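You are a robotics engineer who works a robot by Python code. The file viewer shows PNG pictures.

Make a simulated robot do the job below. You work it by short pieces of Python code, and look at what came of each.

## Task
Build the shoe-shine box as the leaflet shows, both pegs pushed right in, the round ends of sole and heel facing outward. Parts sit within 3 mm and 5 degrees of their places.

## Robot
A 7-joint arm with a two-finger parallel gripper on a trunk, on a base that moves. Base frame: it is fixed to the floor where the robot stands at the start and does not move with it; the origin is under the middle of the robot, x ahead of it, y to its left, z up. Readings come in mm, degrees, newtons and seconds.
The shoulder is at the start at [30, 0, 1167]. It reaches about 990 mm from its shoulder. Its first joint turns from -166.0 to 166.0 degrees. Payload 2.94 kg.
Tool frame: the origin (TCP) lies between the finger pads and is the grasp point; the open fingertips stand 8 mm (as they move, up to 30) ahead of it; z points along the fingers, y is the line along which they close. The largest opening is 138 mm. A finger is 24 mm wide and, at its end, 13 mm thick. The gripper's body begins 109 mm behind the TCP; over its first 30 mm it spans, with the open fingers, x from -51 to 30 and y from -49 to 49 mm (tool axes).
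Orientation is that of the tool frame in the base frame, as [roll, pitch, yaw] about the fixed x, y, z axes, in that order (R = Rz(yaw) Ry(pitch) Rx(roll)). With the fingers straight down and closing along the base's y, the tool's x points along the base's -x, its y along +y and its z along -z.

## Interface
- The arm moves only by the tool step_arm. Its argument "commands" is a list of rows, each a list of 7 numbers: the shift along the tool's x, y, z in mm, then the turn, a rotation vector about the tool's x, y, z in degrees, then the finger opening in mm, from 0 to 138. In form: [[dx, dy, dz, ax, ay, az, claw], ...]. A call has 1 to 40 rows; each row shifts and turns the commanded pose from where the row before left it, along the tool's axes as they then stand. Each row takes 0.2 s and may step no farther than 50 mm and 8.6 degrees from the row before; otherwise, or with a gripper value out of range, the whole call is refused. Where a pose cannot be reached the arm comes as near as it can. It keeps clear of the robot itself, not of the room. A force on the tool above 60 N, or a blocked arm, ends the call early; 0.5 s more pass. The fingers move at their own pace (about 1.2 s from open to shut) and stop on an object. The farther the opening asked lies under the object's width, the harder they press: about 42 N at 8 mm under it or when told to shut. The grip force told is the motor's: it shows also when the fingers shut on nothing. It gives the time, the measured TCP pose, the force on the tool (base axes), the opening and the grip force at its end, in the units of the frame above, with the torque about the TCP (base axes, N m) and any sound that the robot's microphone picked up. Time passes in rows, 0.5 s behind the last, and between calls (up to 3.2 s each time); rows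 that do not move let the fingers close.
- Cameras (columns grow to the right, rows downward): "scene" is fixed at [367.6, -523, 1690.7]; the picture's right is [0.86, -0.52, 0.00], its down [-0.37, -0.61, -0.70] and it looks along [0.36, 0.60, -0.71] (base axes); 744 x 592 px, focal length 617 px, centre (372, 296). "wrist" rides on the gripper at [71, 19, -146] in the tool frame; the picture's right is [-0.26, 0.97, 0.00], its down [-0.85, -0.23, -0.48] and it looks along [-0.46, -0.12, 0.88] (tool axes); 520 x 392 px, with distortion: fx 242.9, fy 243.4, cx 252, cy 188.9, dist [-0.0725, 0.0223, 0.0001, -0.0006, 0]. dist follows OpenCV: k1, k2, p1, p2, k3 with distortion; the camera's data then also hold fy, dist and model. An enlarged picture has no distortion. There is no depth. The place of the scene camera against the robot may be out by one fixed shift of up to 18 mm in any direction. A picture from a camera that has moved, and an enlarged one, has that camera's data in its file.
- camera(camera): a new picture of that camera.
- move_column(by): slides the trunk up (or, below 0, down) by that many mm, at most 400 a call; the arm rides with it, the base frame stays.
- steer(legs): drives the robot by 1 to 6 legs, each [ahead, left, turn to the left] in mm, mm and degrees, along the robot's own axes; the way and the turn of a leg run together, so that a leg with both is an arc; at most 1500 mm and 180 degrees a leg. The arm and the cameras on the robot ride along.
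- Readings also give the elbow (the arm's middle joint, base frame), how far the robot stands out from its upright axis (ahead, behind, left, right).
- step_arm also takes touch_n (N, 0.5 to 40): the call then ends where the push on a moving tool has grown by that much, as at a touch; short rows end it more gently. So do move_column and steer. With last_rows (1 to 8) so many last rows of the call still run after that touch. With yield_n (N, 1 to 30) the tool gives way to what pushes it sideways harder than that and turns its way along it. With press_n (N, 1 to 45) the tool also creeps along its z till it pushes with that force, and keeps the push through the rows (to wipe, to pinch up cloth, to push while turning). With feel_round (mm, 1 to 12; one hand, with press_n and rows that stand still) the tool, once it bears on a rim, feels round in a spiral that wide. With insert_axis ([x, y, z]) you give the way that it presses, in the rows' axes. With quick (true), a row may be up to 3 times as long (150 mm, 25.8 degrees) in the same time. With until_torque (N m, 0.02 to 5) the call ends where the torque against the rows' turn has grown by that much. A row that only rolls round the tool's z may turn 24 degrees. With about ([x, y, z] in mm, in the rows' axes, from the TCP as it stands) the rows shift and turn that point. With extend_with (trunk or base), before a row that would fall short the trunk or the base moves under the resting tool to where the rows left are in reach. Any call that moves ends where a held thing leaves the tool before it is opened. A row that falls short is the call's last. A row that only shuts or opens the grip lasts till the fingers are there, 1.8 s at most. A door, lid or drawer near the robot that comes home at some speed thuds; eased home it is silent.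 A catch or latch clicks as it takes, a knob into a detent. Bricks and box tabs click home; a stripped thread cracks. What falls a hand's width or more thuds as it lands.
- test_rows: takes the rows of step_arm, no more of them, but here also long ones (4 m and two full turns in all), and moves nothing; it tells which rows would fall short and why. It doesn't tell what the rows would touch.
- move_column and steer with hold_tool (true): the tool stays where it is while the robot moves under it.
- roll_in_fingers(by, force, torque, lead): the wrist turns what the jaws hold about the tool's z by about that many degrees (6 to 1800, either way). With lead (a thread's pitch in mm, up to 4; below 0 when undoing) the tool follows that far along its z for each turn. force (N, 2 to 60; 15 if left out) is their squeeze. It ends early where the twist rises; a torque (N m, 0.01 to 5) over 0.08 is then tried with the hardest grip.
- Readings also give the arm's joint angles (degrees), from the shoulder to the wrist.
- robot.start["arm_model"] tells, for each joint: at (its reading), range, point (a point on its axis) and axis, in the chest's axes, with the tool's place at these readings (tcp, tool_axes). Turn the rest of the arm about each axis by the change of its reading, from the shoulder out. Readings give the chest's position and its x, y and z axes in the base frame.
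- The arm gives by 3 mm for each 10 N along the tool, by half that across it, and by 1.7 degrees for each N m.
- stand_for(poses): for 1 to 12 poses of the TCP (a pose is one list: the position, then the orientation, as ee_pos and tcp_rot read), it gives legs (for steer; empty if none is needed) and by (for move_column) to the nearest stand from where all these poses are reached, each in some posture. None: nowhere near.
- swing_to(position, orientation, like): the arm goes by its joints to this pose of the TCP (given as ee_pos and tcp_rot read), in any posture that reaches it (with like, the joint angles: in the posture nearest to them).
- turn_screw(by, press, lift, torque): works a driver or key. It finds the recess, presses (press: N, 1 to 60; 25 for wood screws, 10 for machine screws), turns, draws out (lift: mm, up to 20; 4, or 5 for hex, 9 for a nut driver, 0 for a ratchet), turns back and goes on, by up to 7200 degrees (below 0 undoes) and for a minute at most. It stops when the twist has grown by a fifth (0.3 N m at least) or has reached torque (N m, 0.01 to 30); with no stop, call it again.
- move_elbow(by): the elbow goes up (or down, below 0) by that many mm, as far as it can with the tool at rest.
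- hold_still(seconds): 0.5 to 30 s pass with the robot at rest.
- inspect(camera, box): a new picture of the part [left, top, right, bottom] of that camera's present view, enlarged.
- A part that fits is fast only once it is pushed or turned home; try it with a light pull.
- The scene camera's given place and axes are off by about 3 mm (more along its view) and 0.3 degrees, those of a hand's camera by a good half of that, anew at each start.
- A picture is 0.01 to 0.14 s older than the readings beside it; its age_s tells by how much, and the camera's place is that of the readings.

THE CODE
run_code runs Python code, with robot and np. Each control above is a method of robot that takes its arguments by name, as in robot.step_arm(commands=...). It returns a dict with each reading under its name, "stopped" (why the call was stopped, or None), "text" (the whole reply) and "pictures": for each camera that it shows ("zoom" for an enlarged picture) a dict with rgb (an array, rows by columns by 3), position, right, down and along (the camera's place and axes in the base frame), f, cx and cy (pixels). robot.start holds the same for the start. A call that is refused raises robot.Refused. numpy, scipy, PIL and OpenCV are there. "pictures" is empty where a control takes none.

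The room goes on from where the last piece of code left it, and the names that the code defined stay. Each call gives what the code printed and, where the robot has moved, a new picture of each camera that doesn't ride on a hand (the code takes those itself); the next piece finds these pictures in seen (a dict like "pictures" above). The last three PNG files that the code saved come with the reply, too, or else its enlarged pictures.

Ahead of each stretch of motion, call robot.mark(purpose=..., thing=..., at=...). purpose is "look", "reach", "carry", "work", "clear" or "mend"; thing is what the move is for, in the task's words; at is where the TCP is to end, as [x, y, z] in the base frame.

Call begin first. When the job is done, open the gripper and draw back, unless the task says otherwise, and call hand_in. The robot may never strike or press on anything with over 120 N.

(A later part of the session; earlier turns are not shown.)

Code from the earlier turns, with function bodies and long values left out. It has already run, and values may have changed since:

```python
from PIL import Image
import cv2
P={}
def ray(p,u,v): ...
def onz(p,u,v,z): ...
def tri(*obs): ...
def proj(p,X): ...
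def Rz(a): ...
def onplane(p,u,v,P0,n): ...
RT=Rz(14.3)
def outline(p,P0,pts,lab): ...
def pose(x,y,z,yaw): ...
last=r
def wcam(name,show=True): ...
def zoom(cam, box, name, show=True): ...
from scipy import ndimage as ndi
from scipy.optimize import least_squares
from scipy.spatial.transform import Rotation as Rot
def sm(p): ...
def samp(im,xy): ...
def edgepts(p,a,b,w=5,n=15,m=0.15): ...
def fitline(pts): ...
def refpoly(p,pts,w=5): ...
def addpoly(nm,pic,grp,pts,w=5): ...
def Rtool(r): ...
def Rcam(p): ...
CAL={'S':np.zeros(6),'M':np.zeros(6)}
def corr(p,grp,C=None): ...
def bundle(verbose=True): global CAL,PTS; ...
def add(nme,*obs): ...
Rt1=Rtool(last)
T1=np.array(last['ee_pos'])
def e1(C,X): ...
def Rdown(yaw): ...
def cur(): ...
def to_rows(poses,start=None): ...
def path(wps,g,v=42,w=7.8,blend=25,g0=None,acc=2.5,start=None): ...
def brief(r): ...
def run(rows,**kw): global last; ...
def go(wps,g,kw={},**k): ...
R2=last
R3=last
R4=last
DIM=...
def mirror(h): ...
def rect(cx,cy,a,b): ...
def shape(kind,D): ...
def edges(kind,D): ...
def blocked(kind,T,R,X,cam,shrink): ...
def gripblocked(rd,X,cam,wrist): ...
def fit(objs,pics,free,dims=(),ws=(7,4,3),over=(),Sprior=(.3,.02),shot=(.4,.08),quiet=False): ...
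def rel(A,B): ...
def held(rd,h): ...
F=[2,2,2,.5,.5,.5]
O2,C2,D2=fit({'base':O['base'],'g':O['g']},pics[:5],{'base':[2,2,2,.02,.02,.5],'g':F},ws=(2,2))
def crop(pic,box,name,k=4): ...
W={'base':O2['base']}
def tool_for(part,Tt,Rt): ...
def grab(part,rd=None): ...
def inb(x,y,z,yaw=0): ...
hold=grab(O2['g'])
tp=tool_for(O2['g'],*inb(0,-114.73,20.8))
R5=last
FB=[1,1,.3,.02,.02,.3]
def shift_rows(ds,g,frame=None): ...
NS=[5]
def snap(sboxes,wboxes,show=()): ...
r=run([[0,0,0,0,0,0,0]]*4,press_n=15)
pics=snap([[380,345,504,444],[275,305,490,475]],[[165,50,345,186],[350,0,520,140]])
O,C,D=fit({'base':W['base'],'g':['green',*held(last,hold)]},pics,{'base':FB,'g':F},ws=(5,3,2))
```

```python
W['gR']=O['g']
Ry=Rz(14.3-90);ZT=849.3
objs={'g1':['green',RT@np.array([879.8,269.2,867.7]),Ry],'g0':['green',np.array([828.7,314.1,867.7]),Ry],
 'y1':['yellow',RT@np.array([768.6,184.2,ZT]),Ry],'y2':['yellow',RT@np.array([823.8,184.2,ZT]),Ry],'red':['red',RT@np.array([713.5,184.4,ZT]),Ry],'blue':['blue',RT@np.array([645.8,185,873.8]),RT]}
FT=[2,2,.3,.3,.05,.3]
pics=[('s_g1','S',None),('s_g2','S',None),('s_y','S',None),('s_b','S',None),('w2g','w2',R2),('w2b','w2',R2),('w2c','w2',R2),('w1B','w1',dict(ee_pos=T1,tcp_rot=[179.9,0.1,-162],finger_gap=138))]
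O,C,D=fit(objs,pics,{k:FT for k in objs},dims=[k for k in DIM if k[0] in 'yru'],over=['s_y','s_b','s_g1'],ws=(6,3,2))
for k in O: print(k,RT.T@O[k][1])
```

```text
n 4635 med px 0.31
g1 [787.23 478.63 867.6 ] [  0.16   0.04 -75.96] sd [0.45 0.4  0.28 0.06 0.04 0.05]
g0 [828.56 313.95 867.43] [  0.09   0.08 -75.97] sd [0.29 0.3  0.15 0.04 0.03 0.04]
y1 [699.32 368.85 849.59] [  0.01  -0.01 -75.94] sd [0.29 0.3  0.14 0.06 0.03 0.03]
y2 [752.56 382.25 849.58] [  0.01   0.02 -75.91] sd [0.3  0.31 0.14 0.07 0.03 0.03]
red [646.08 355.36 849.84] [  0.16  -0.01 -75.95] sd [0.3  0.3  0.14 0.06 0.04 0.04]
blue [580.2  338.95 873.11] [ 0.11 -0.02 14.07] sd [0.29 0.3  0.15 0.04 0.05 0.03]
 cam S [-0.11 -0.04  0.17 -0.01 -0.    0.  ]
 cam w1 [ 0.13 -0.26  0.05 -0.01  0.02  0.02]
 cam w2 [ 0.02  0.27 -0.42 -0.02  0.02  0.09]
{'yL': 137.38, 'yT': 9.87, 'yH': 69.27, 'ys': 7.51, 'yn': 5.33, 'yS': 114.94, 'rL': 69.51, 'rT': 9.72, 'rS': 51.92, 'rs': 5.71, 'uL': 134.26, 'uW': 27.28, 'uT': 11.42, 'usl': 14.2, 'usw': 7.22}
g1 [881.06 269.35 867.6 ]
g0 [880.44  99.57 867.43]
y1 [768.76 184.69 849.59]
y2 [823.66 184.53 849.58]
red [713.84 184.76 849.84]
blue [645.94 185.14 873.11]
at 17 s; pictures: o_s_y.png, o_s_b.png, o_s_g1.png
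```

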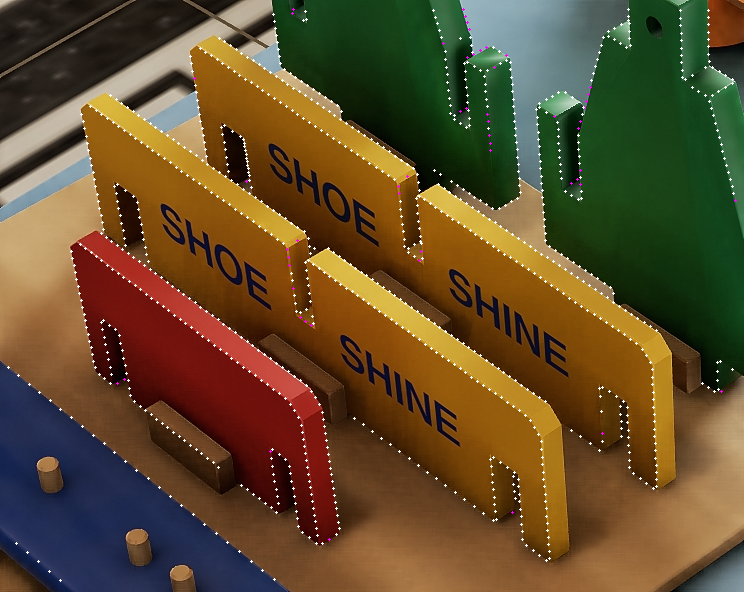

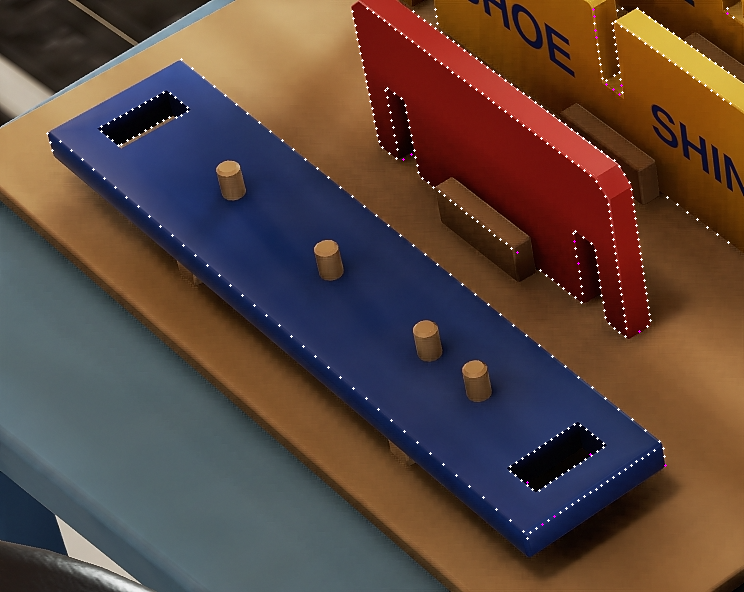

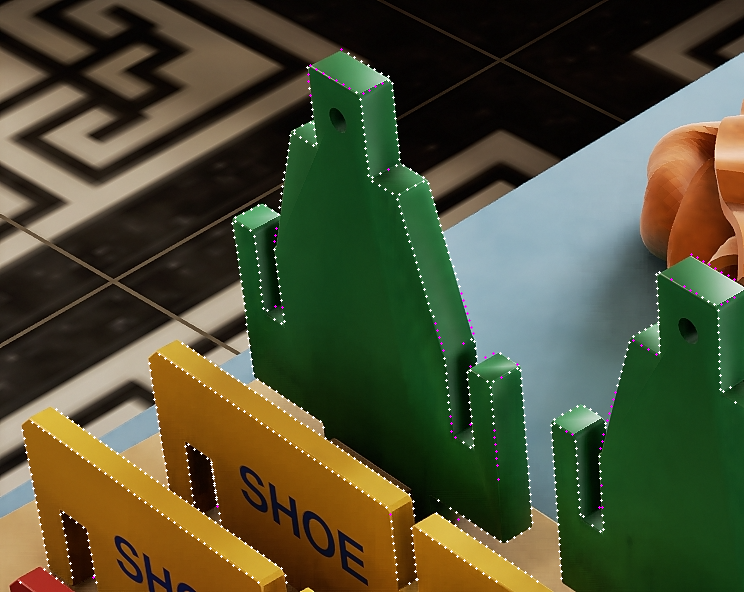

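```python
for k in DIM:
    if k[0] in 'yru': DIM[k]=float(D[k])
TR=O
eul=lambda R: Rot.from_matrix(R).as_euler('xyz',degrees=True)
Rc=Rdown(198.03)
for a,b,m in [(Rt1,Rdown(104.3),R2),(Rtool(R2),Rdown(104.3),R3),(Rtool(R3),Rdown(201.4),R4),(Rtool(R4),tp[1],R5)]:
    Rc=Rc@a.T@b;print(eul(Rc),m['tcp_rot'])
RCMD=[Rc]
def run(rows,**kw):
    global last
    for i in range(0,len(rows),40):
        r=robot.step_arm(commands=rows[i:i+40],**kw);last=r;brief(r)
        for row in rows[i:i+40]: RCMD[0]=RCMD[0]@Rot.from_rotvec(row[3:6],degrees=True).as_matrix()
        if r['stopped']: break
    return r
def brief(r):
    print({k:r[k] for k in ('stopped','ee_pos','tcp_rot','contact_force','torque','finger_gap','joint angles') if k in r},{k:v for k,v in r.items() if k not in robot.start and not k.startswith(('joints allow','stopped'))})
robot.mark(purpose='clear',thing='first green end',at=[742.3,-106,1075])
r=run([[0,0,-2.5,0,0,0,40],[0,0,0,0,0,0,40]])
p0,_=cur();R0=RCMD[0];g1=TR['g1'][1]
st=(p0,R0)
rows=to_rows(path([(np.r_[p0[:2],1085],R0),(np.r_[g1[:2],1085],Rdown(104.05)),(np.r_[g1[:2],1030],Rdown(104.05))],40,start=st,blend=22),st)
print(len(rows),robot.test_rows(commands=rows)['text'])
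robot.mark(purpose='reach',thing='second green end',at=[787.2,478.6,1006])
r=run(rows)
pics=snap([[235,135,359,234],[275,305,490,475]],[[165,50,345,186]],['w0'])
O,C,D=fit({k:TR[k] for k in('g1','y1','y2')},pics,{'g1':FT,'y2':FT},ws=(7,3,2))
```

```text
[-179.91    0.11  104.33] [-179.7, 0.1, 104.2]
[179.79   0.01 104.43] [179.8, 0.1, 104.1]
[ 179.91    0.02 -158.27] [-179.7, -0.2, -158.6]
[-179.65    0.25 -158.34] [-179.5, 0.4, -158.6]
{'stopped': None, 'ee_pos': [740.4, -106.5, 999.8], 'tcp_rot': [-179.6, -0.1, -158.6], 'contact_force': [0.7, -0.7, 0.8], 'torque': [0.01, -0.01, 0.0], 'finger_gap': 40.0, 'joint angles': [54.5, 43.9, 14.5, 74.8, -11.5, 62.4, -42.0]} {}
20 every row is in reach
{'stopped': None, 'ee_pos': [789.6, 479.2, 1028.2], 'tcp_rot': [-179.9, 0.2, 104.2], 'contact_force': [1.6, 0.6, 0.0], 'torque': [-0.01, 0.02, 0.01], 'finger_gap': 40.0, 'joint angles': [-9.6, 52.8, 0.8, 51.9, -0.9, 75.6, 104.3]} {}
snap 8
n 892 med px 0.44
g1 [787.38 478.78 867.82] [  0.14   0.08 -75.92] sd [0.38 0.39 0.2  0.05 0.04 0.05]
y2 [752.78 382.66 849.7 ] [  0.02   0.02 -75.9 ] sd [0.39 0.4  0.2  0.11 0.04 0.06]
 cam S [ 0.03 -0.04  0.11  0.   -0.01 -0.  ]
 cam w8 [-0.06  0.05 -0.79  0.06 -0.02 -0.05]
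at 23 s; pictures: scene, w8_0.png
```

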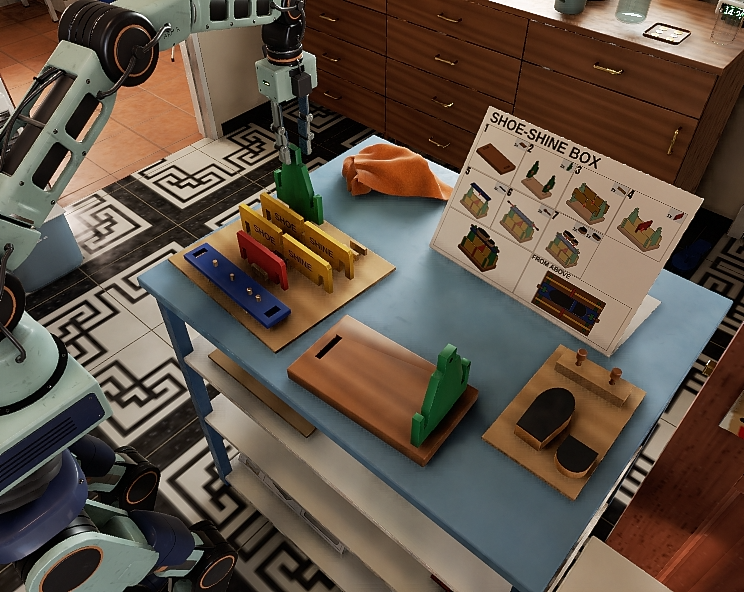

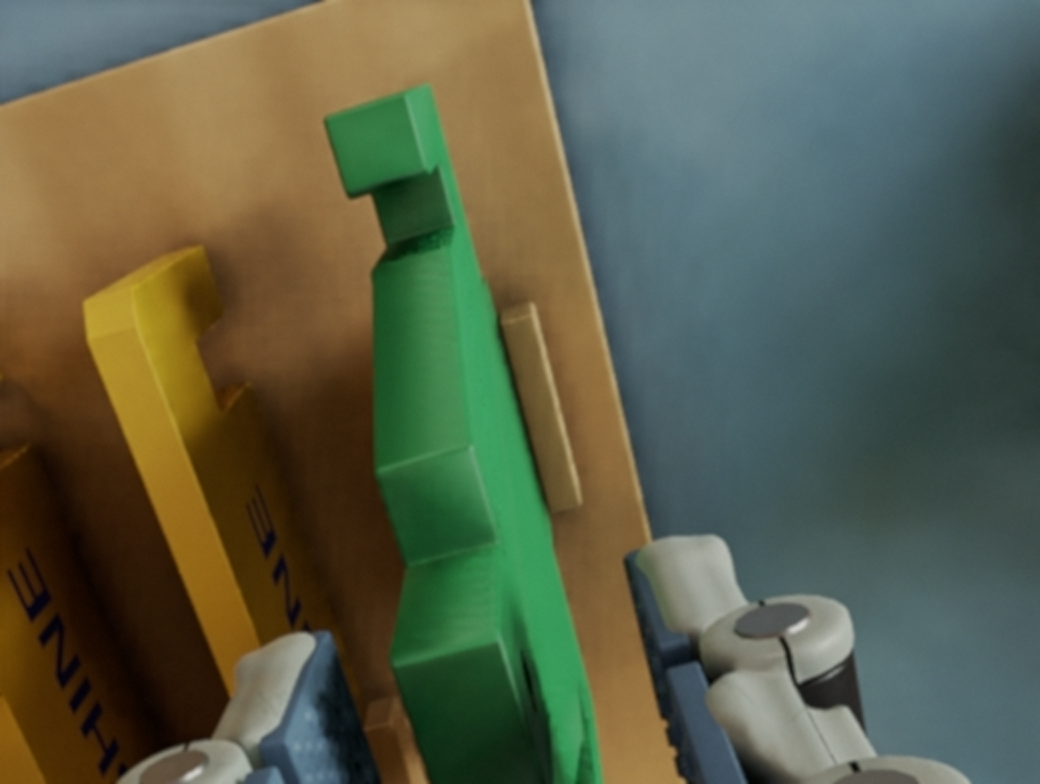

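```python
def goc(wps,g,kw={},test=False,**k):
    st=(cur()[0],RCMD[0]);rows=to_rows(path([(p,RCMD[0] if R is None else R) for p,R in wps],g,start=st,**k),st)
    if test:
        t=robot.test_rows(commands=rows[:40])['text'];print(len(rows),t)
        if 'every row is in reach' not in t: raise RuntimeError(t)
    return run(rows,**kw)
goc([(np.r_[787.4,478.8,1006],None)],30,v=20)
run([[0,0,0,0,0,0,0]])
hold=grab(TR['g1']);print(hold[0],eul(hold[1]))
h0=grab(O2['g'],R4);print(h0[0],eul(h0[1]))
hold=(np.array([hold[0][0],h0[0][1],hold[0][2]]),h0[1])
def toolpose(hold,T,R):
    Rt=R@hold[1].T;return T-Rt@hold[0],Rt
tp=toolpose(hold,*inb(0,114.73,26));print(tp[0],eul(tp[1]))
assert 12<last['finger_gap']<15
robot.mark(purpose='carry',thing='second green end',at=[658.5,107,1005])
p0=cur()[0]
goc([(p0+[0,0,92],None),(np.r_[tp[0][:2],1092],tp[1]),tp],0,test=True,v=36,blend=18)
pics=snap([[275,270,410,378],[275,305,490,475]],[[165,50,345,186],[20,80,200,216]],['s0','w0'])
O,C,D=fit({'base':W['base'],'gR':W['gR'],'g':['green',*held(last,hold)]},pics,{'base':FB,'g':F,'gR':[.5,.5,.2,1,.1,.5]},ws=(6,3,2,2))
print(rel(O['base'],O['g']),rel(O['base'],O['gR']))
```

```text
{'stopped': None, 'ee_pos': [788.3, 478.8, 1007.3], 'tcp_rot': [-179.9, 0.2, 104.2], 'contact_force': [-1.0, -0.5, 0.6], 'torque': [0.0, -0.05, 0.0], 'finger_gap': 30.2, 'joint angles': [-9.8, 53.2, 0.6, 54.6, -0.8, 72.4, 104.4]} {}
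{'stopped': None, 'ee_pos': [788.3, 478.9, 1007.4], 'tcp_rot': [-179.9, 0.2, 104.2], 'contact_force': [-0.4, 0.8, -0.2], 'torque': [0.03, 0.02, 0.02], 'finger_gap': 13.9, 'joint angles': [-9.8, 53.2, 0.6, 54.7, -0.8, 72.4, 104.4]} {'mean force': [-0.23, 0.02, -0.19]}
[  0.49  -0.86 139.8 ] [-179.74   -0.24 -179.84]
[  1.52   0.94 138.09] [-179.26   -0.04  179.92]
[ 658.22  107.71 1032.37] [-179.26    0.04 -158.67]
20 every row is in reach
{'stopped': None, 'ee_pos': [655.9, 106.6, 1032.3], 'tcp_rot': [-179.3, -0.2, -158.7], 'contact_force': [-0.1, 0.1, -1.5], 'torque': [0.03, 0.01, -0.02], 'finger_gap': 13.9, 'joint angles': [35.7, 19.5, 11.4, 109.3, -5.8, 51.3, -24.6]} {}
snap 9
n 1315 med px 0.46
base [699.39  -0.41 867.15] [ 0.    0.01 21.38] sd [0.28 0.28 0.21 0.02 0.02 0.04]
g [655.17 105.98 890.1 ] [-0.57  0.45 21.41] sd [0.28 0.27 0.22 0.04 0.06 0.04]
gR [ 741.11 -106.34  866.55] [ 0.06  0.13 21.55] sd [0.28 0.28 0.16 0.08 0.06 0.07]
 cam S [-0.17  0.02  0.17 -0.    0.    0.01]
 cam w9 [ 0.26 -0.12  0.04  0.03 -0.05 -0.01]
(array([ -2.39, 115.19,  22.95]), array([-0.57,  0.44,  0.04])) (array([   0.24, -113.85,   -0.59]), array([0.06, 0.12, 0.18]))
at 29 s; pictures: scene, s9_0.png, w9_0.png
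```

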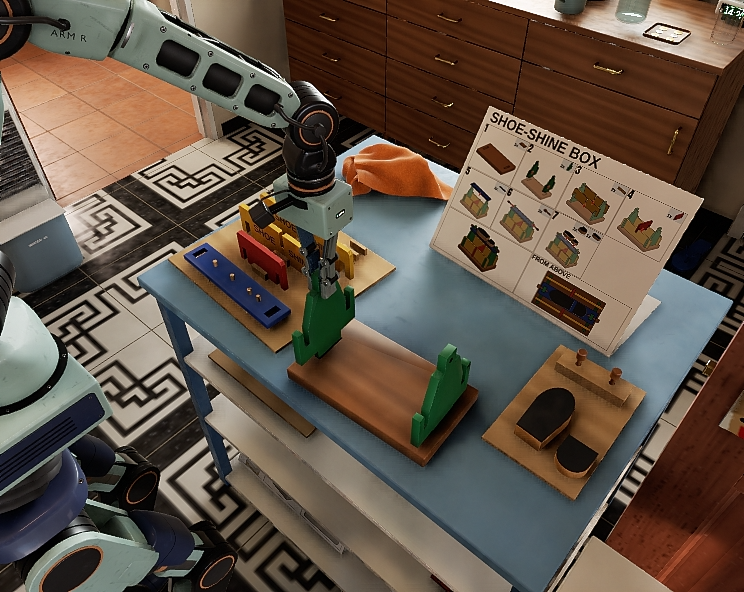

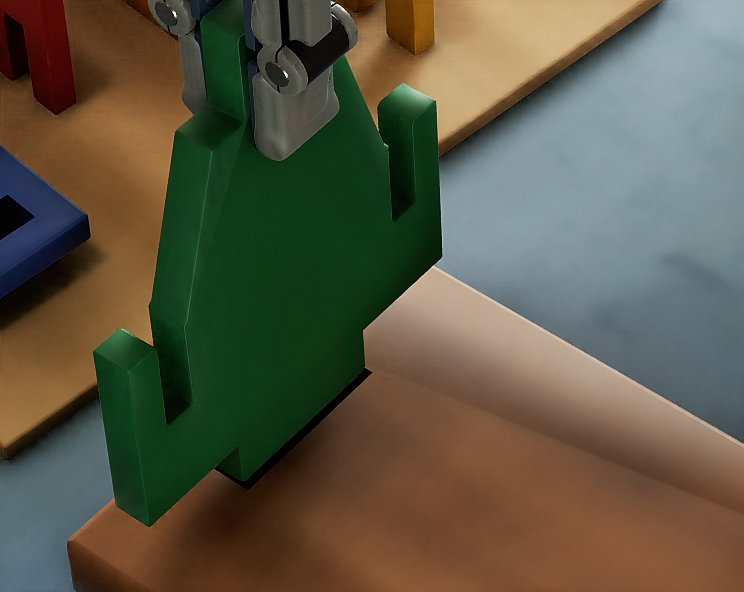

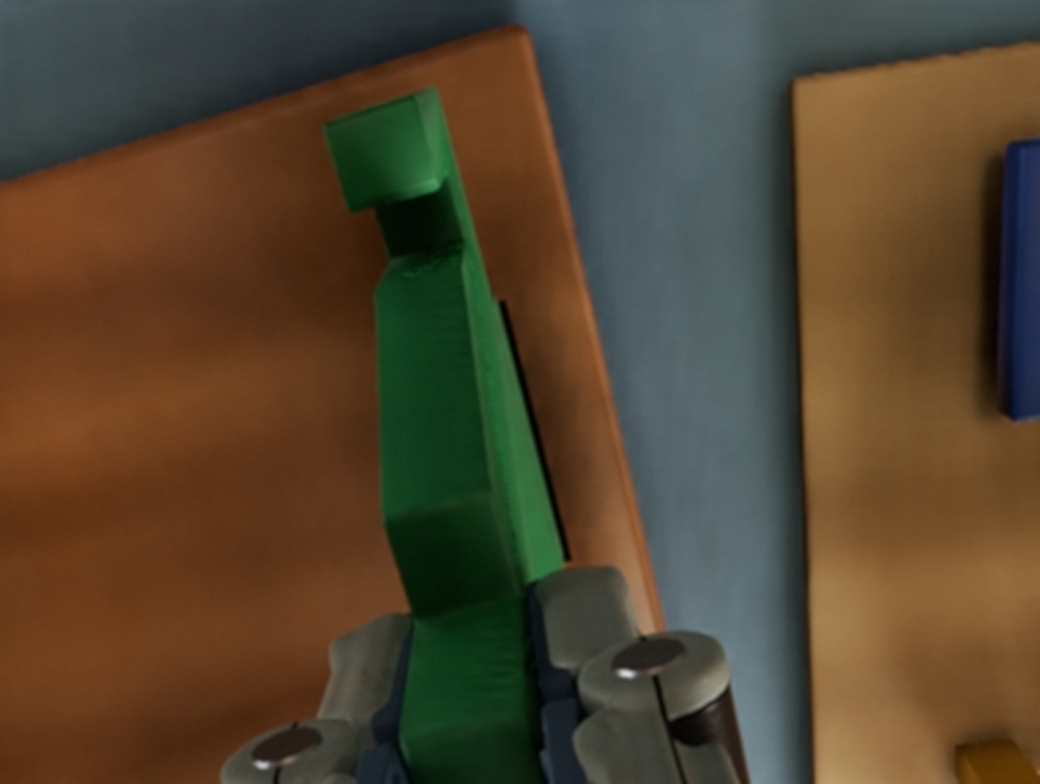

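```python
O,C,D=fit({'base':W['base'],'gR':W['gR'],'g':O['g']},pics+[('s_base','S',None,['base'])],{'base':FB,'g':F},ws=(2,2,2),over=['w9_0'])
print(rel(O['base'],O['g']))
cw=corr(P['w9_0'],'w9',C);bT,bR=O['base'][1:]
for uv in [(506,300),(573,559)]: print(bR.T@(onz(cw,*uv,bT[2])-bT))
for uv in [(498,301),(565,560)]: print(bR.T@(onz(cw,*uv,bT[2]+5)-bT))
for pic in ['w4g','w5g','w9_0']:
    print(pic,P[pic]['rgb'][430,524:548].sum(1))
crop('w9_0',(440,240,600,400),'c1');crop('s9_0',(190,320,390,520),'c2')
```

```text
n 1068 med px 0.26
base [699.85  -0.11 866.59] [ 0.01  0.01 21.44] sd [0.33 0.32 0.23 0.02 0.02 0.04]
g [655.76 106.31 889.59] [-0.53  0.21 21.37] sd [0.33 0.31 0.26 0.05 0.07 0.05]
 cam S [-0.07 -0.04  0.02 -0.   -0.01  0.01]
 cam w9 [ 0.13  0.06 -0.06 -0.02  0.05 -0.05]
(array([ -2.13, 115.17,  22.99]), array([-0.53,  0.2 , -0.08]))
[-30.21 123.42  -0.02]
[ 30.02 123.43  -0.01]
[-31.15 121.97   4.98]
[ 28.12 121.83   4.99]
w4g [174 172 173 170 169 168 170 167 165 146 122  83  49  19   9  13  29  55
  78 100 109 116 117 117]
w5g [182 182 182 180 176 176 179 178 176 155 129  85  47  21  16  26  46  74
  94 110 110 113 117 118]
w9_0 [211 210 212 208 201 177 150 102  62  23  10   5  10  26  45  72  91 110
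 116 118 115 113 115 116]
at 29 s; pictures: o_w9_0.png, c1.png, c2.png
```

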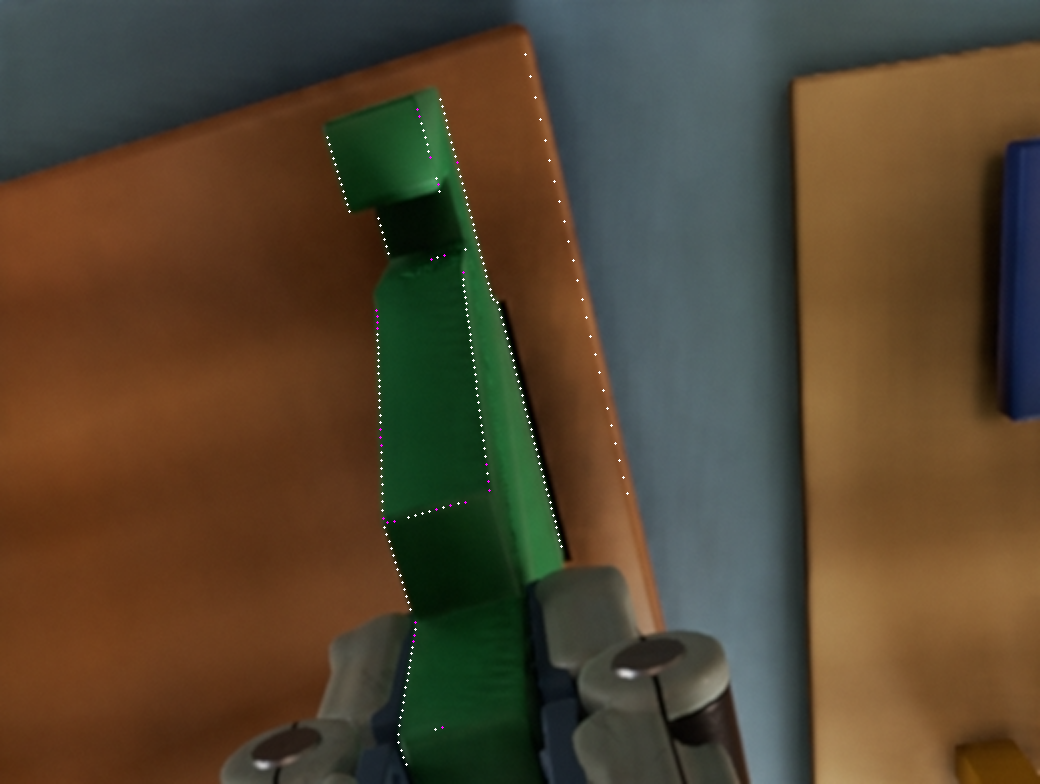

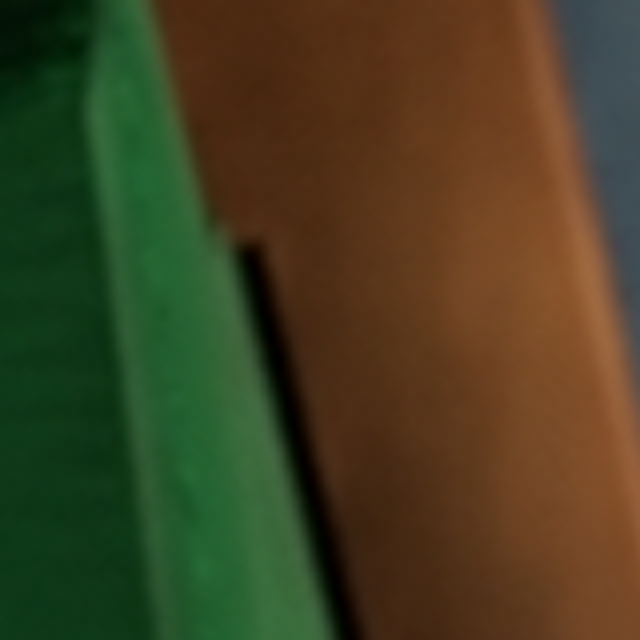

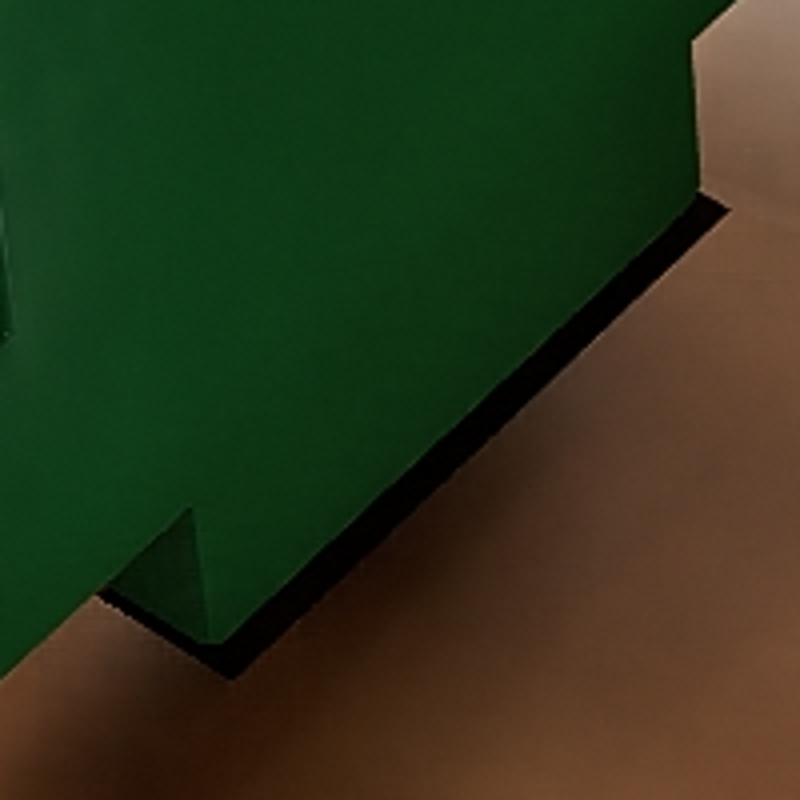

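```python
def fit(objs,pics,free,dims=(),ws=(10,5,3,2),over=(),Sprior=(.3,.02),shot=(.6,.18),quiet=False,hld=None):
    grps=sorted(set(p[1] for p in pics));fn=list(free);C0={k:v.copy() for k,v in CAL.items()}
    for g in grps: C0.setdefault(g,np.zeros(6))
    sig=np.concatenate([np.array(free[k],float) for k in fn]+[np.repeat(Sprior if g=='S' else shot,3) for g in grps]+[np.ones(len(dims))*1.0])
    def un(x):
        O={k:list(v) for k,v in objs.items()}
        for i,k in enumerate(fn):
            O[k][1]=objs[k][1]+objs[k][2]@x[6*i:6*i+3];O[k][2]=objs[k][2]@Rot.from_rotvec(x[6*i+3:6*i+6],degrees=True).as_matrix()
        C=dict(C0);o=6*len(fn)
        for i,g in enumerate(grps): C[g]=C0[g]+x[o+6*i:o+6*i+6]
        D=dict(DIM);o+=6*len(grps)
        for i,k in enumerate(dims): D[k]=DIM[k]+x[o+i]
        return O,C,D
    x=np.zeros(len(sig))
    for w in ws:
        O,C,D=un(x);meas=[];vis=[];sc=max(1,w/3)
        for pc in pics:
            pic,g,rd=pc[:3];cam=corr(P[pic],g,C);H,Wd=cam['rgb'].shape[:2];pres=pc[3] if len(pc)>3 else list(O)
            for k in fn:
                if k not in pres: continue
                kind,T,R=O[k];E=edges(kind,D)@R.T+T;ei=[];fr=[]
                for i,(a,b) in enumerate(E):
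                    if min((a-cam['position'])@cam['along'],(b-cam['position'])@cam['along'])<20: continue
                    l=np.linalg.norm(np.diff(proj(cam,np.array([a,b])),axis=0))
                    if l<12: continue
                    nn=int(min(90,max(2,l/8)));f_=np.linspace(4/l,1-4/l,nn);ei+=[i]*nn;fr+=list(f_)
                if not ei: continue
                ei=np.array(ei);fr=np.array(fr)[:,None];X=E[ei,0]*(1-fr)+E[ei,1]*fr;uv=proj(cam,X)
                ok=(uv[:,0]>8)&(uv[:,0]<Wd-8)&(uv[:,1]>8)&(uv[:,1]<H-8)&~gripblocked(rd,X,cam['position'],g!='S')
                for k2 in pres: ok&=~blocked(*O[k2],X,cam['position'],.3 if k2==k else (-3 if w>3.5 else -.6))
                if not ok.any(): continue
                ei,fr,X,uv=ei[ok],fr[ok],X[ok],uv[ok];vis.append((pic,g,k,ei,fr))
                t=proj(cam,X+(E[ei,1]-E[ei,0])*.001)-uv;t/=np.linalg.norm(t,axis=1)[:,None];nn=t[:,::-1]*[-1,1]
                s=np.arange(-w-1,w+1.01,.25)
                v=sum(samp(sm(P[pic]),uv[:,None]+j*t[:,None]+s[None,:,None]*nn[:,None]) for j in(-2,0,2))/3
                gm=ndi.gaussian_filter1d(np.linalg.norm(np.gradient(v,axis=1),axis=2),2.5,axis=1)*4
                i=gm.argmax(1);good=(gm.max(1)>(3.5 if g=='S' else 2.0))&(i>2)&(i<len(s)-3)
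                meas.append((pic,g,k,ei[good],fr[good],(uv+s[i][:,None]*nn)[good],nn[good]))
        def f(x):
            O,C,D=un(x);res=[];Es={k:edges(O[k][0],D)@O[k][2].T+O[k][1] for k in fn};cc={pc[0]:corr(P[pc[0]],pc[1],C) for pc in pics}
            for pic,g,k,ei,fr,uv,nn in meas:
                E=Es[k];e=((proj(cc[pic],E[ei,0]*(1-fr)+E[ei,1]*fr)-uv)*nn).sum(1)/sc
                res.append(sc*np.sign(e)*np.sqrt(np.log1p(e*e))/1.6)
            return np.concatenate(res+[x/sig])
        s_=least_squares(f,x,max_nfev=15);x=s_.x
    O,C,D=un(x);sd=np.sqrt(np.diag(np.linalg.inv(s_.jac.T@s_.jac)))
    if not quiet:
        print('n',len(s_.fun)-len(x),'of',sum(len(v[3]) for v in vis),'med px',(np.median(np.abs(s_.fun[:-len(x)]))*1.6).round(2))
        for i,k in enumerate(fn): print(k,O[k][1],eul(O[k][2]),*(('| rel base',*rel(O['base'],O[k])) if 'base' in O and k!='base' else ()))
        for g in grps: print(' cam',g,C[g]-C0[g])
        if dims: print({k:round(float(D[k]),2) for k in dims})
    for pic in over:
        im=P[pic]['rgb'].copy()
        for pc,g,k,ei,fr in vis:
            if pc!=pic: continue
            E=edges(O[k][0],D)@O[k][2].T+O[k][1]
            for a in proj(corr(P[pic],g,C),E[ei,0]*(1-fr)+E[ei,1]*fr): cv2.circle(im,(int(a[0]),int(a[1])),1,(255,0,255),-1)
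        for pc,g,k,ei,fr,uv,nn in meas:
            if pc!=pic: continue
            E=edges(O[k][0],D)@O[k][2].T+O[k][1];q=proj(corr(P[pic],g,C),E[ei,0]*(1-fr)+E[ei,1]*fr)
            for a,e in zip(q,((q-uv)*nn).sum(1)):
                if abs(e)<1.2: cv2.circle(im,(int(a[0]),int(a[1])),1,(255,255,255),-1)
        Image.fromarray(im).save('o_'+pic+'.png')
    return O,C,D
FH=[2,2,.5,.5,.5,.5]
O,C,D=fit({'base':W['base'],'gR':W['gR'],'g':['green',*held(last,hold)]},pics+[('s_base','S',None,['base'])],{'base':FB,'g':FH},over=['w9_0','s9_0'])
```

```text
n 1260 of 1485 med px 0.31
base [699.77   0.64 866.86] [ 0.01  0.01 21.43]
g [655.19 105.43 891.73] [-0.64  0.35 21.51] | rel base [ -3.23 113.84  24.85] [-0.64  0.34  0.09]
 cam S [-0.04  0.21  0.24  0.02 -0.01  0.  ]
 cam w9 [ 0.27 -1.09 -1.02  0.1  -0.19  0.08]
at 29 s; pictures: o_w9_0.png, o_s9_0.png
```

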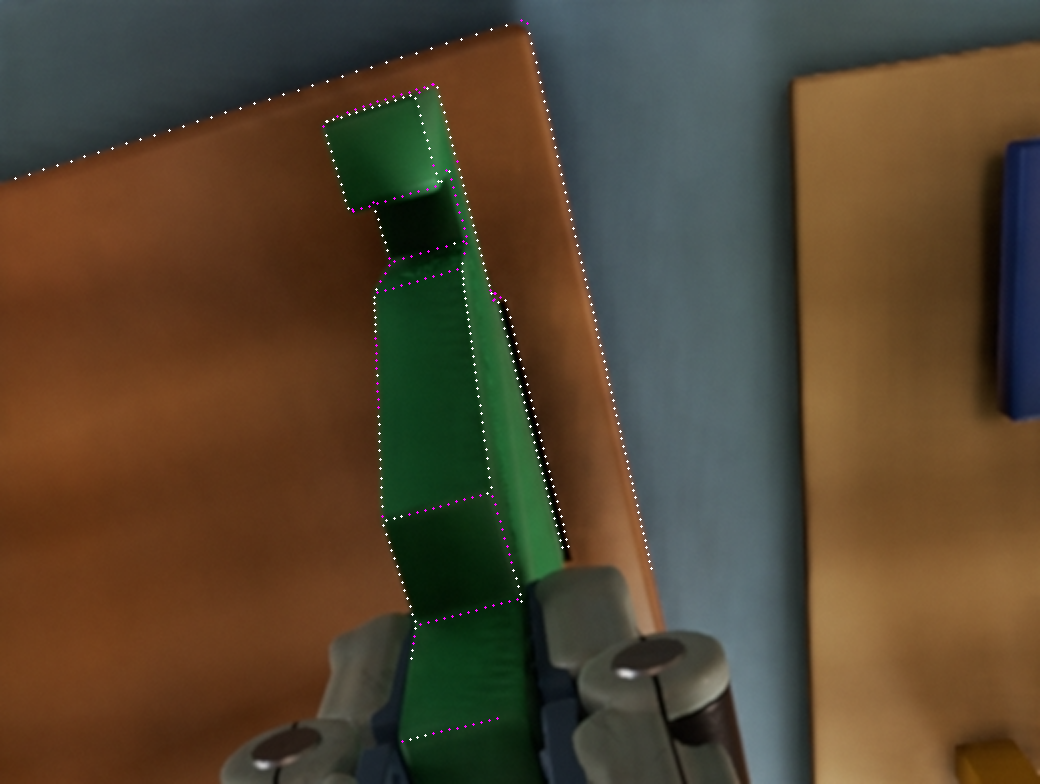

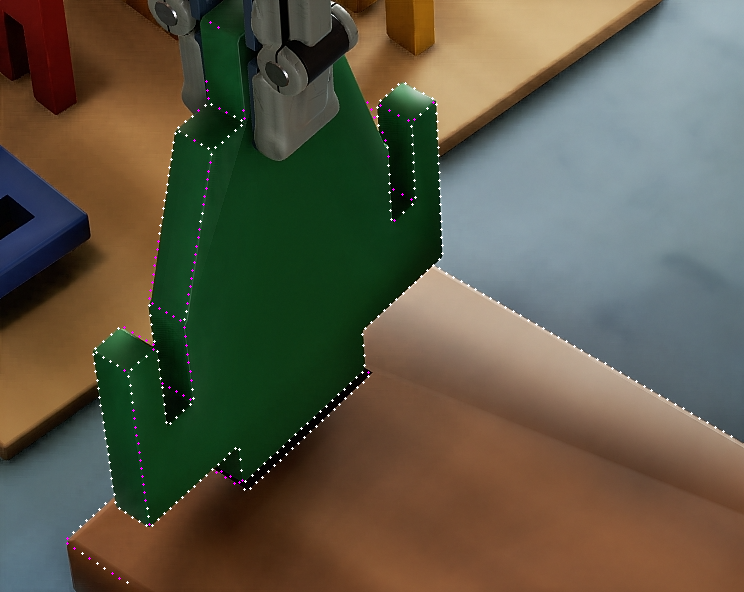

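```python
hold=grab(O['g']);print(hold[0],eul(hold[1]))
def inB(O,x,y,z,yaw=0): return O['base'][1]+O['base'][2]@np.array([x,y,z],float),O['base'][2]@Rz(yaw)
tp=tool_for(O['g'],*inB(O,-.2,114.73,21))
r=go([tp],0)
pics=snap([[275,270,410,378]],[[165,50,345,186],[20,80,200,216]])
O,C,D=fit({'base':W['base'],'gR':W['gR'],'g':['green',*held(last,hold)]},pics+[('s_base','S',None,['base'])],{'base':FB,'g':FH},over=[pics[1][0]])
```

```text
[  0.6    0.88 140.58] [-179.94   -0.15  179.78]
{'stopped': None, 'ee_pos': [657.4, 108.2, 1029.0], 'tcp_rot': [-179.5, 0.3, -158.6], 'contact_force': [0.3, -0.5, -1.2], 'torque': [-0.02, -0.02, 0.0], 'finger_gap': 13.9, 'joint angles': [35.9, 20.0, 11.6, 109.1, -5.4, 50.9, -24.9]} {}
snap 10
n 925 of 1113 med px 0.27
base [699.55   0.42 866.76] [ 0.    0.01 21.4 ]
g [658.48 108.48 888.02] [-0.25 -0.13 21.42] | rel base [  1.19 115.59  21.26] [-0.26 -0.14  0.02]
 cam S [-0.22  0.12  0.16  0.02 -0.    0.01]
 cam w10 [ 0.97 -0.69 -0.84 -0.09  0.15 -0.03]
at 30 s; pictures: scene, o_w10_0.png
```

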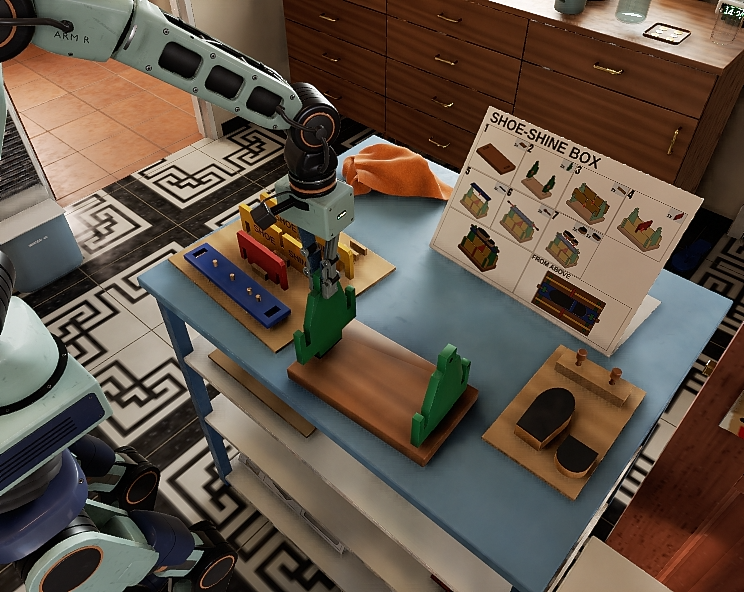

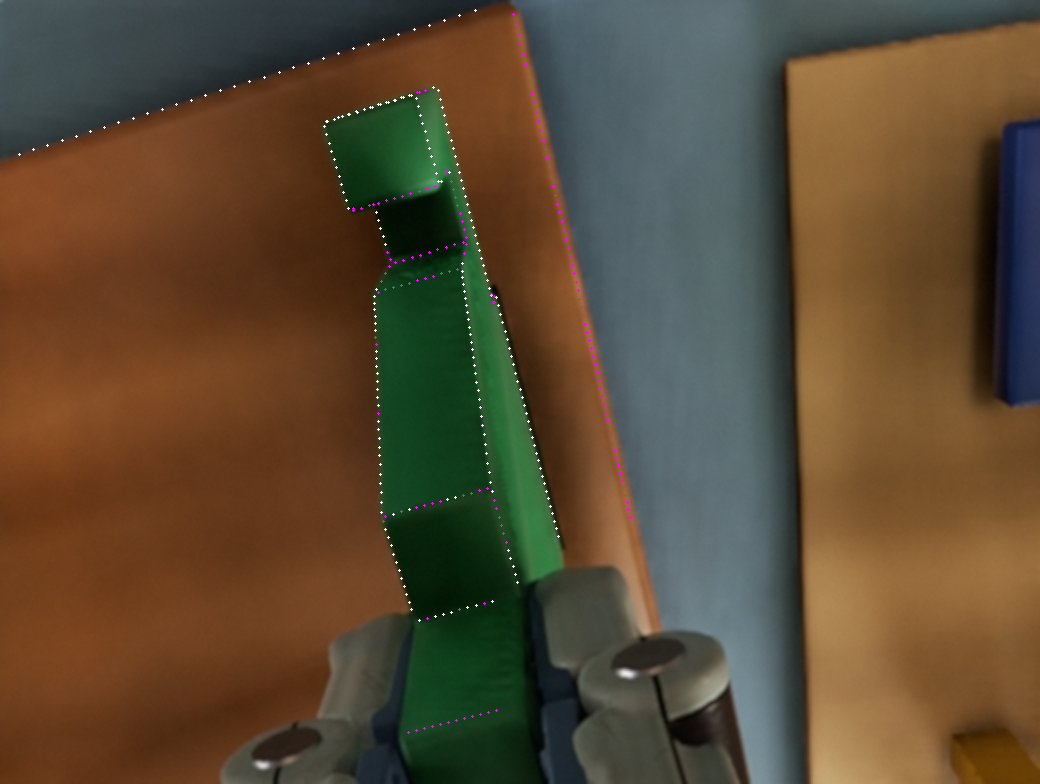

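```python
r=run(shift_rows([(-.4,0,-1),(0,0,-1.5),(0,0,-2),(0,0,-2),(0,0,-3),(0,0,-4),(0,0,-4),(0,0,-3),(0,0,-2),(0,0,-2),(0,0,-2)],0),touch_n=12)
pics=snap([[275,270,410,378],[275,305,490,475]],[[165,50,345,186],[20,80,200,216]])
O,C,D=fit({'base':W['base'],'gR':W['gR'],'g':['green',*held(last,hold)]},pics,{'base':FB,'g':FH},over=[pics[0][0]])
```

```text
{'stopped': "stopped in row 11: the force on the tool changed by as much as was asked; the commanded pose now lies on the row's line, as far along as the tool got", 'ee_pos': [657.7, 107.0, 1007.3], 'tcp_rot': [-179.8, 0.4, -158.6], 'contact_force': [-0.1, -0.2, 0.9], 'torque': [0.0, -0.07, -0.02], 'finger_gap': 13.9, 'joint angles': [35.7, 22.1, 11.1, 110.2, -5.7, 47.9, -24.8]} {}
snap 11
n 792 of 983 med px 0.27
base [699.63   0.76 866.64] [-0.    0.   21.41]
g [657.7  107.7  867.32] [-0.01  0.04 21.45] | rel base [  0.01 114.87   0.68] [-0.01  0.03  0.04]
 cam S [-0.03  0.07  0.2   0.01 -0.    0.  ]
 cam w11 [ 0.31 -0.59 -1.97 -0.03  0.12  0.02]
at 33 s; pictures: scene, o_s11_0.png
```

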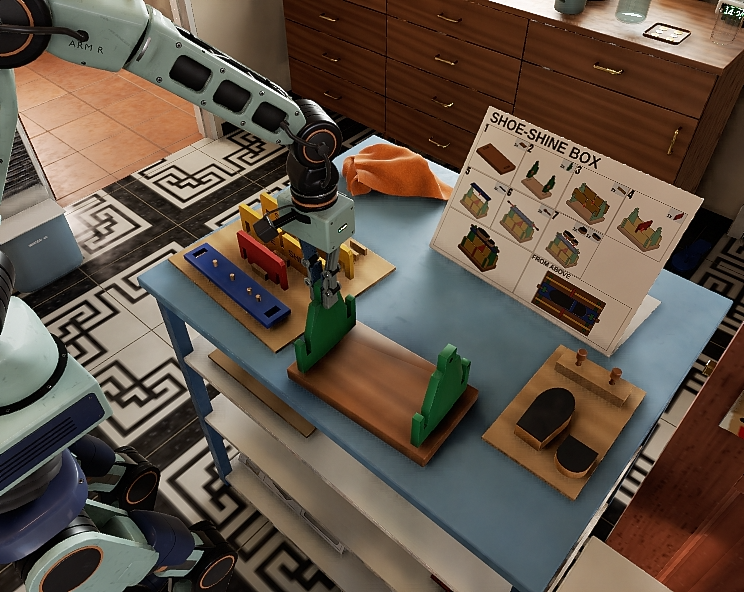

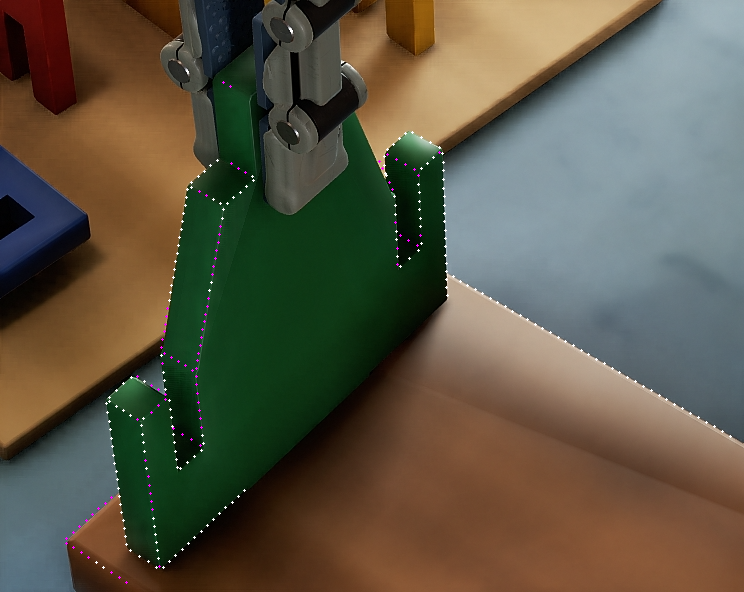

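```python
W['gL']=O['g'];W['base']=['base',np.array([699.85,0.4,866.7]),Rz(21.42)]
robot.mark(purpose='clear',thing='second green end',at=[657.7,107,1080])
r=run([[0,0,0,0,0,0,34]])
p0=cur()[0];y2=TR['y2'][1]
robot.mark(purpose='reach',thing='first yellow side',at=[752.6,382.3,905])
goc([(np.r_[p0[:2],1085],None),(np.r_[y2[:2],1020],Rdown(104.07)),(np.r_[y2[:2],930],Rdown(104.07))],34,test=True,blend=20)
pics=snap([[225,185,365,300],[275,270,490,475]],[[120,20,380,216]],['w0'])
O,C,D=fit({k:TR[k] for k in('y1','y2','red')},pics,{'y1':FT,'y2':FT},ws=(7,3,2))
FG=[.5,.5,.1,1,.05,.5]
O_,C_,D_=fit({k:W[k] for k in('base','gR','gL')},pics[1:2],{'base':[1,1,.05,.01,.01,.3],'gR':FG,'gL':FG},ws=(5,3,2))
```

```text
{'stopped': None, 'ee_pos': [657.4, 108.6, 1005.9], 'tcp_rot': [-179.8, 0.4, -158.6], 'contact_force': [0.4, -0.3, 1.1], 'torque': [-0.01, -0.01, -0.01], 'finger_gap': 34.4, 'joint angles': [35.5, 22.2, 11.2, 110.2, -5.8, 47.8, -24.6]} {'mean force': [-0.19, -0.38, -0.03]}
20 every row is in reach
{'stopped': None, 'ee_pos': [754.9, 381.4, 929.4], 'tcp_rot': [180.0, -0.1, 104.1], 'contact_force': [-0.7, 0.7, 0.2], 'torque': [0.01, 0.02, 0.02], 'finger_gap': 34.4, 'joint angles': [-3.7, 46.2, -1.2, 81.7, 1.2, 52.1, 96.1]} {}
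snap 12
n 831 of 1011 med px 0.26
y1 [699.   368.7  849.84] [  0.21   0.02 -75.9 ]
y2 [752.48 382.59 849.32] [  0.15   0.05 -75.9 ]
 cam S [-0.14  0.02 -0.08 -0.01  0.    0.01]
 cam w12 [ 0.59 -0.09  0.34 -0.28  0.24  0.05]
n 385 of 424 med px 0.44
base [699.31   1.57 866.7 ] [-0.    0.   21.46]
gR [ 740.88 -106.72  866.86] [ 0.09  0.22 21.62] | rel base [  -0.93 -115.99    0.16] [0.09 0.22 0.16]
gL [657.72 107.47 867.31] [ 0.24  0.03 21.55] | rel base [  0.04 113.78   0.6 ] [0.24 0.03 0.09]
 cam S [ 0.03  0.05  0.11  0.01 -0.   -0.  ]
at 38 s; pictures: scene, w12_0.png
```

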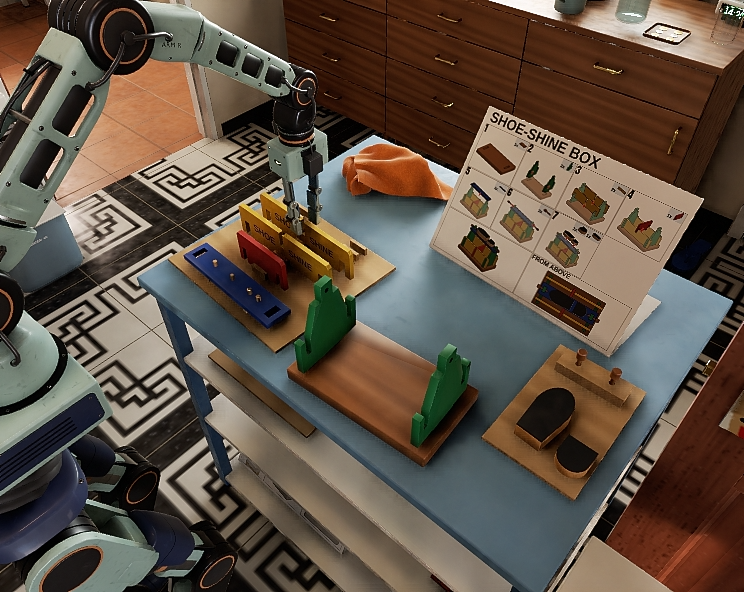

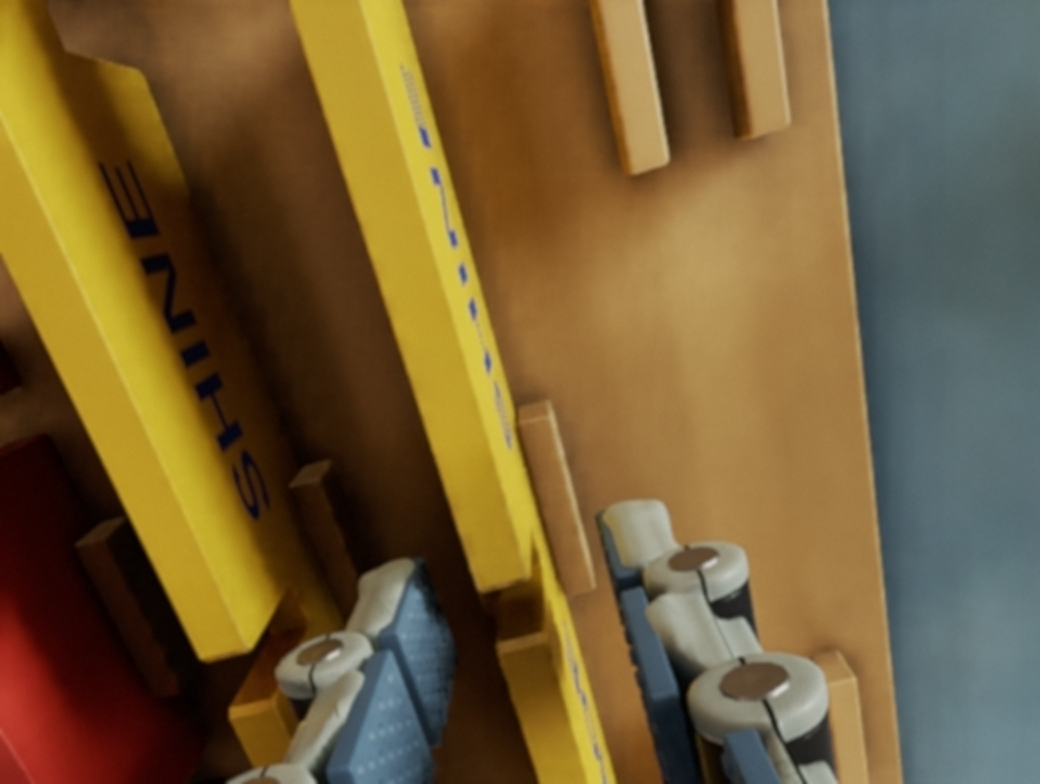

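```python
W['gR']=O_['gR'];W['gL']=O_['gL']
goc([(np.r_[752.3,382.7,905],None)],26,v=20)
run([[0,0,0,0,0,0,0]])
hold=grab(TR['y2']);print(hold[0],eul(hold[1]))
assert 8<last['finger_gap']<12
HP=Rot.from_euler('xyz',[180,0,180],degrees=True).as_matrix()
hold=(np.array([hold[0][0],0.2,hold[0][2]]),HP@Rot.from_euler('y',0,degrees=True).as_matrix())
tp=toolpose(hold,*inb(51.6,0,79,-90.15));print(tp[0],eul(tp[1]))
robot.mark(purpose='carry',thing='first yellow side',at=[float(tp[0][0]),float(tp[0][1]),922])
p0=cur()[0]
a=toolpose(hold,*inb(100,30,125,-90.15));b=toolpose(hold,*inb(51.6,0,125,-90.15))
goc([(p0+[0,0,105],None),a,b,tp],0,test=True,v=36,blend=16)
SB=[[275,255,500,460],[290,270,414,369],[385,335,509,434]]
WB=[[100,0,380,210],[170,170,370,320],[0,0,260,200],[20,150,250,330]]
pics=snap(SB,WB,['s0'])
wcam('w')
```

```text
{'stopped': None, 'ee_pos': [750.9, 380.9, 906.5], 'tcp_rot': [-179.9, 0.0, 104.1], 'contact_force': [0.7, -0.4, -0.1], 'torque': [0.0, -0.01, 0.01], 'finger_gap': 26.4, 'joint angles': [-4.1, 48.0, -1.4, 82.8, 1.4, 49.3, 96.2]} {}
{'stopped': None, 'ee_pos': [751.3, 381.0, 906.5], 'tcp_rot': [180.0, 0.0, 104.2], 'contact_force': [0.7, 0.4, -0.4], 'torque': [-0.02, -0.03, 0.01], 'finger_gap': 9.9, 'joint angles': [-4.1, 48.0, -1.3, 82.8, 1.4, 49.2, 96.2]} {'mean force': [0.11, 0.07, 0.12]}
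[ 0.9   1.53 56.92] [-179.99   -0.02 -179.89]
[ 748.03   18.33 1002.62] [180.     0.   111.27]
18 every row is in reach
{'stopped': None, 'ee_pos': [747.4, 19.5, 1004.1], 'tcp_rot': [-180.0, 0.2, 110.9], 'contact_force': [-0.2, 0.2, -1.2], 'torque': [0.01, 0.02, 0.03], 'finger_gap': 9.9, 'joint angles': [30.7, 36.6, -4.8, 85.9, 3.1, 57.4, 50.9]} {}
snap 13
at 43 s; pictures: scene, s13_0.png, w.png
```

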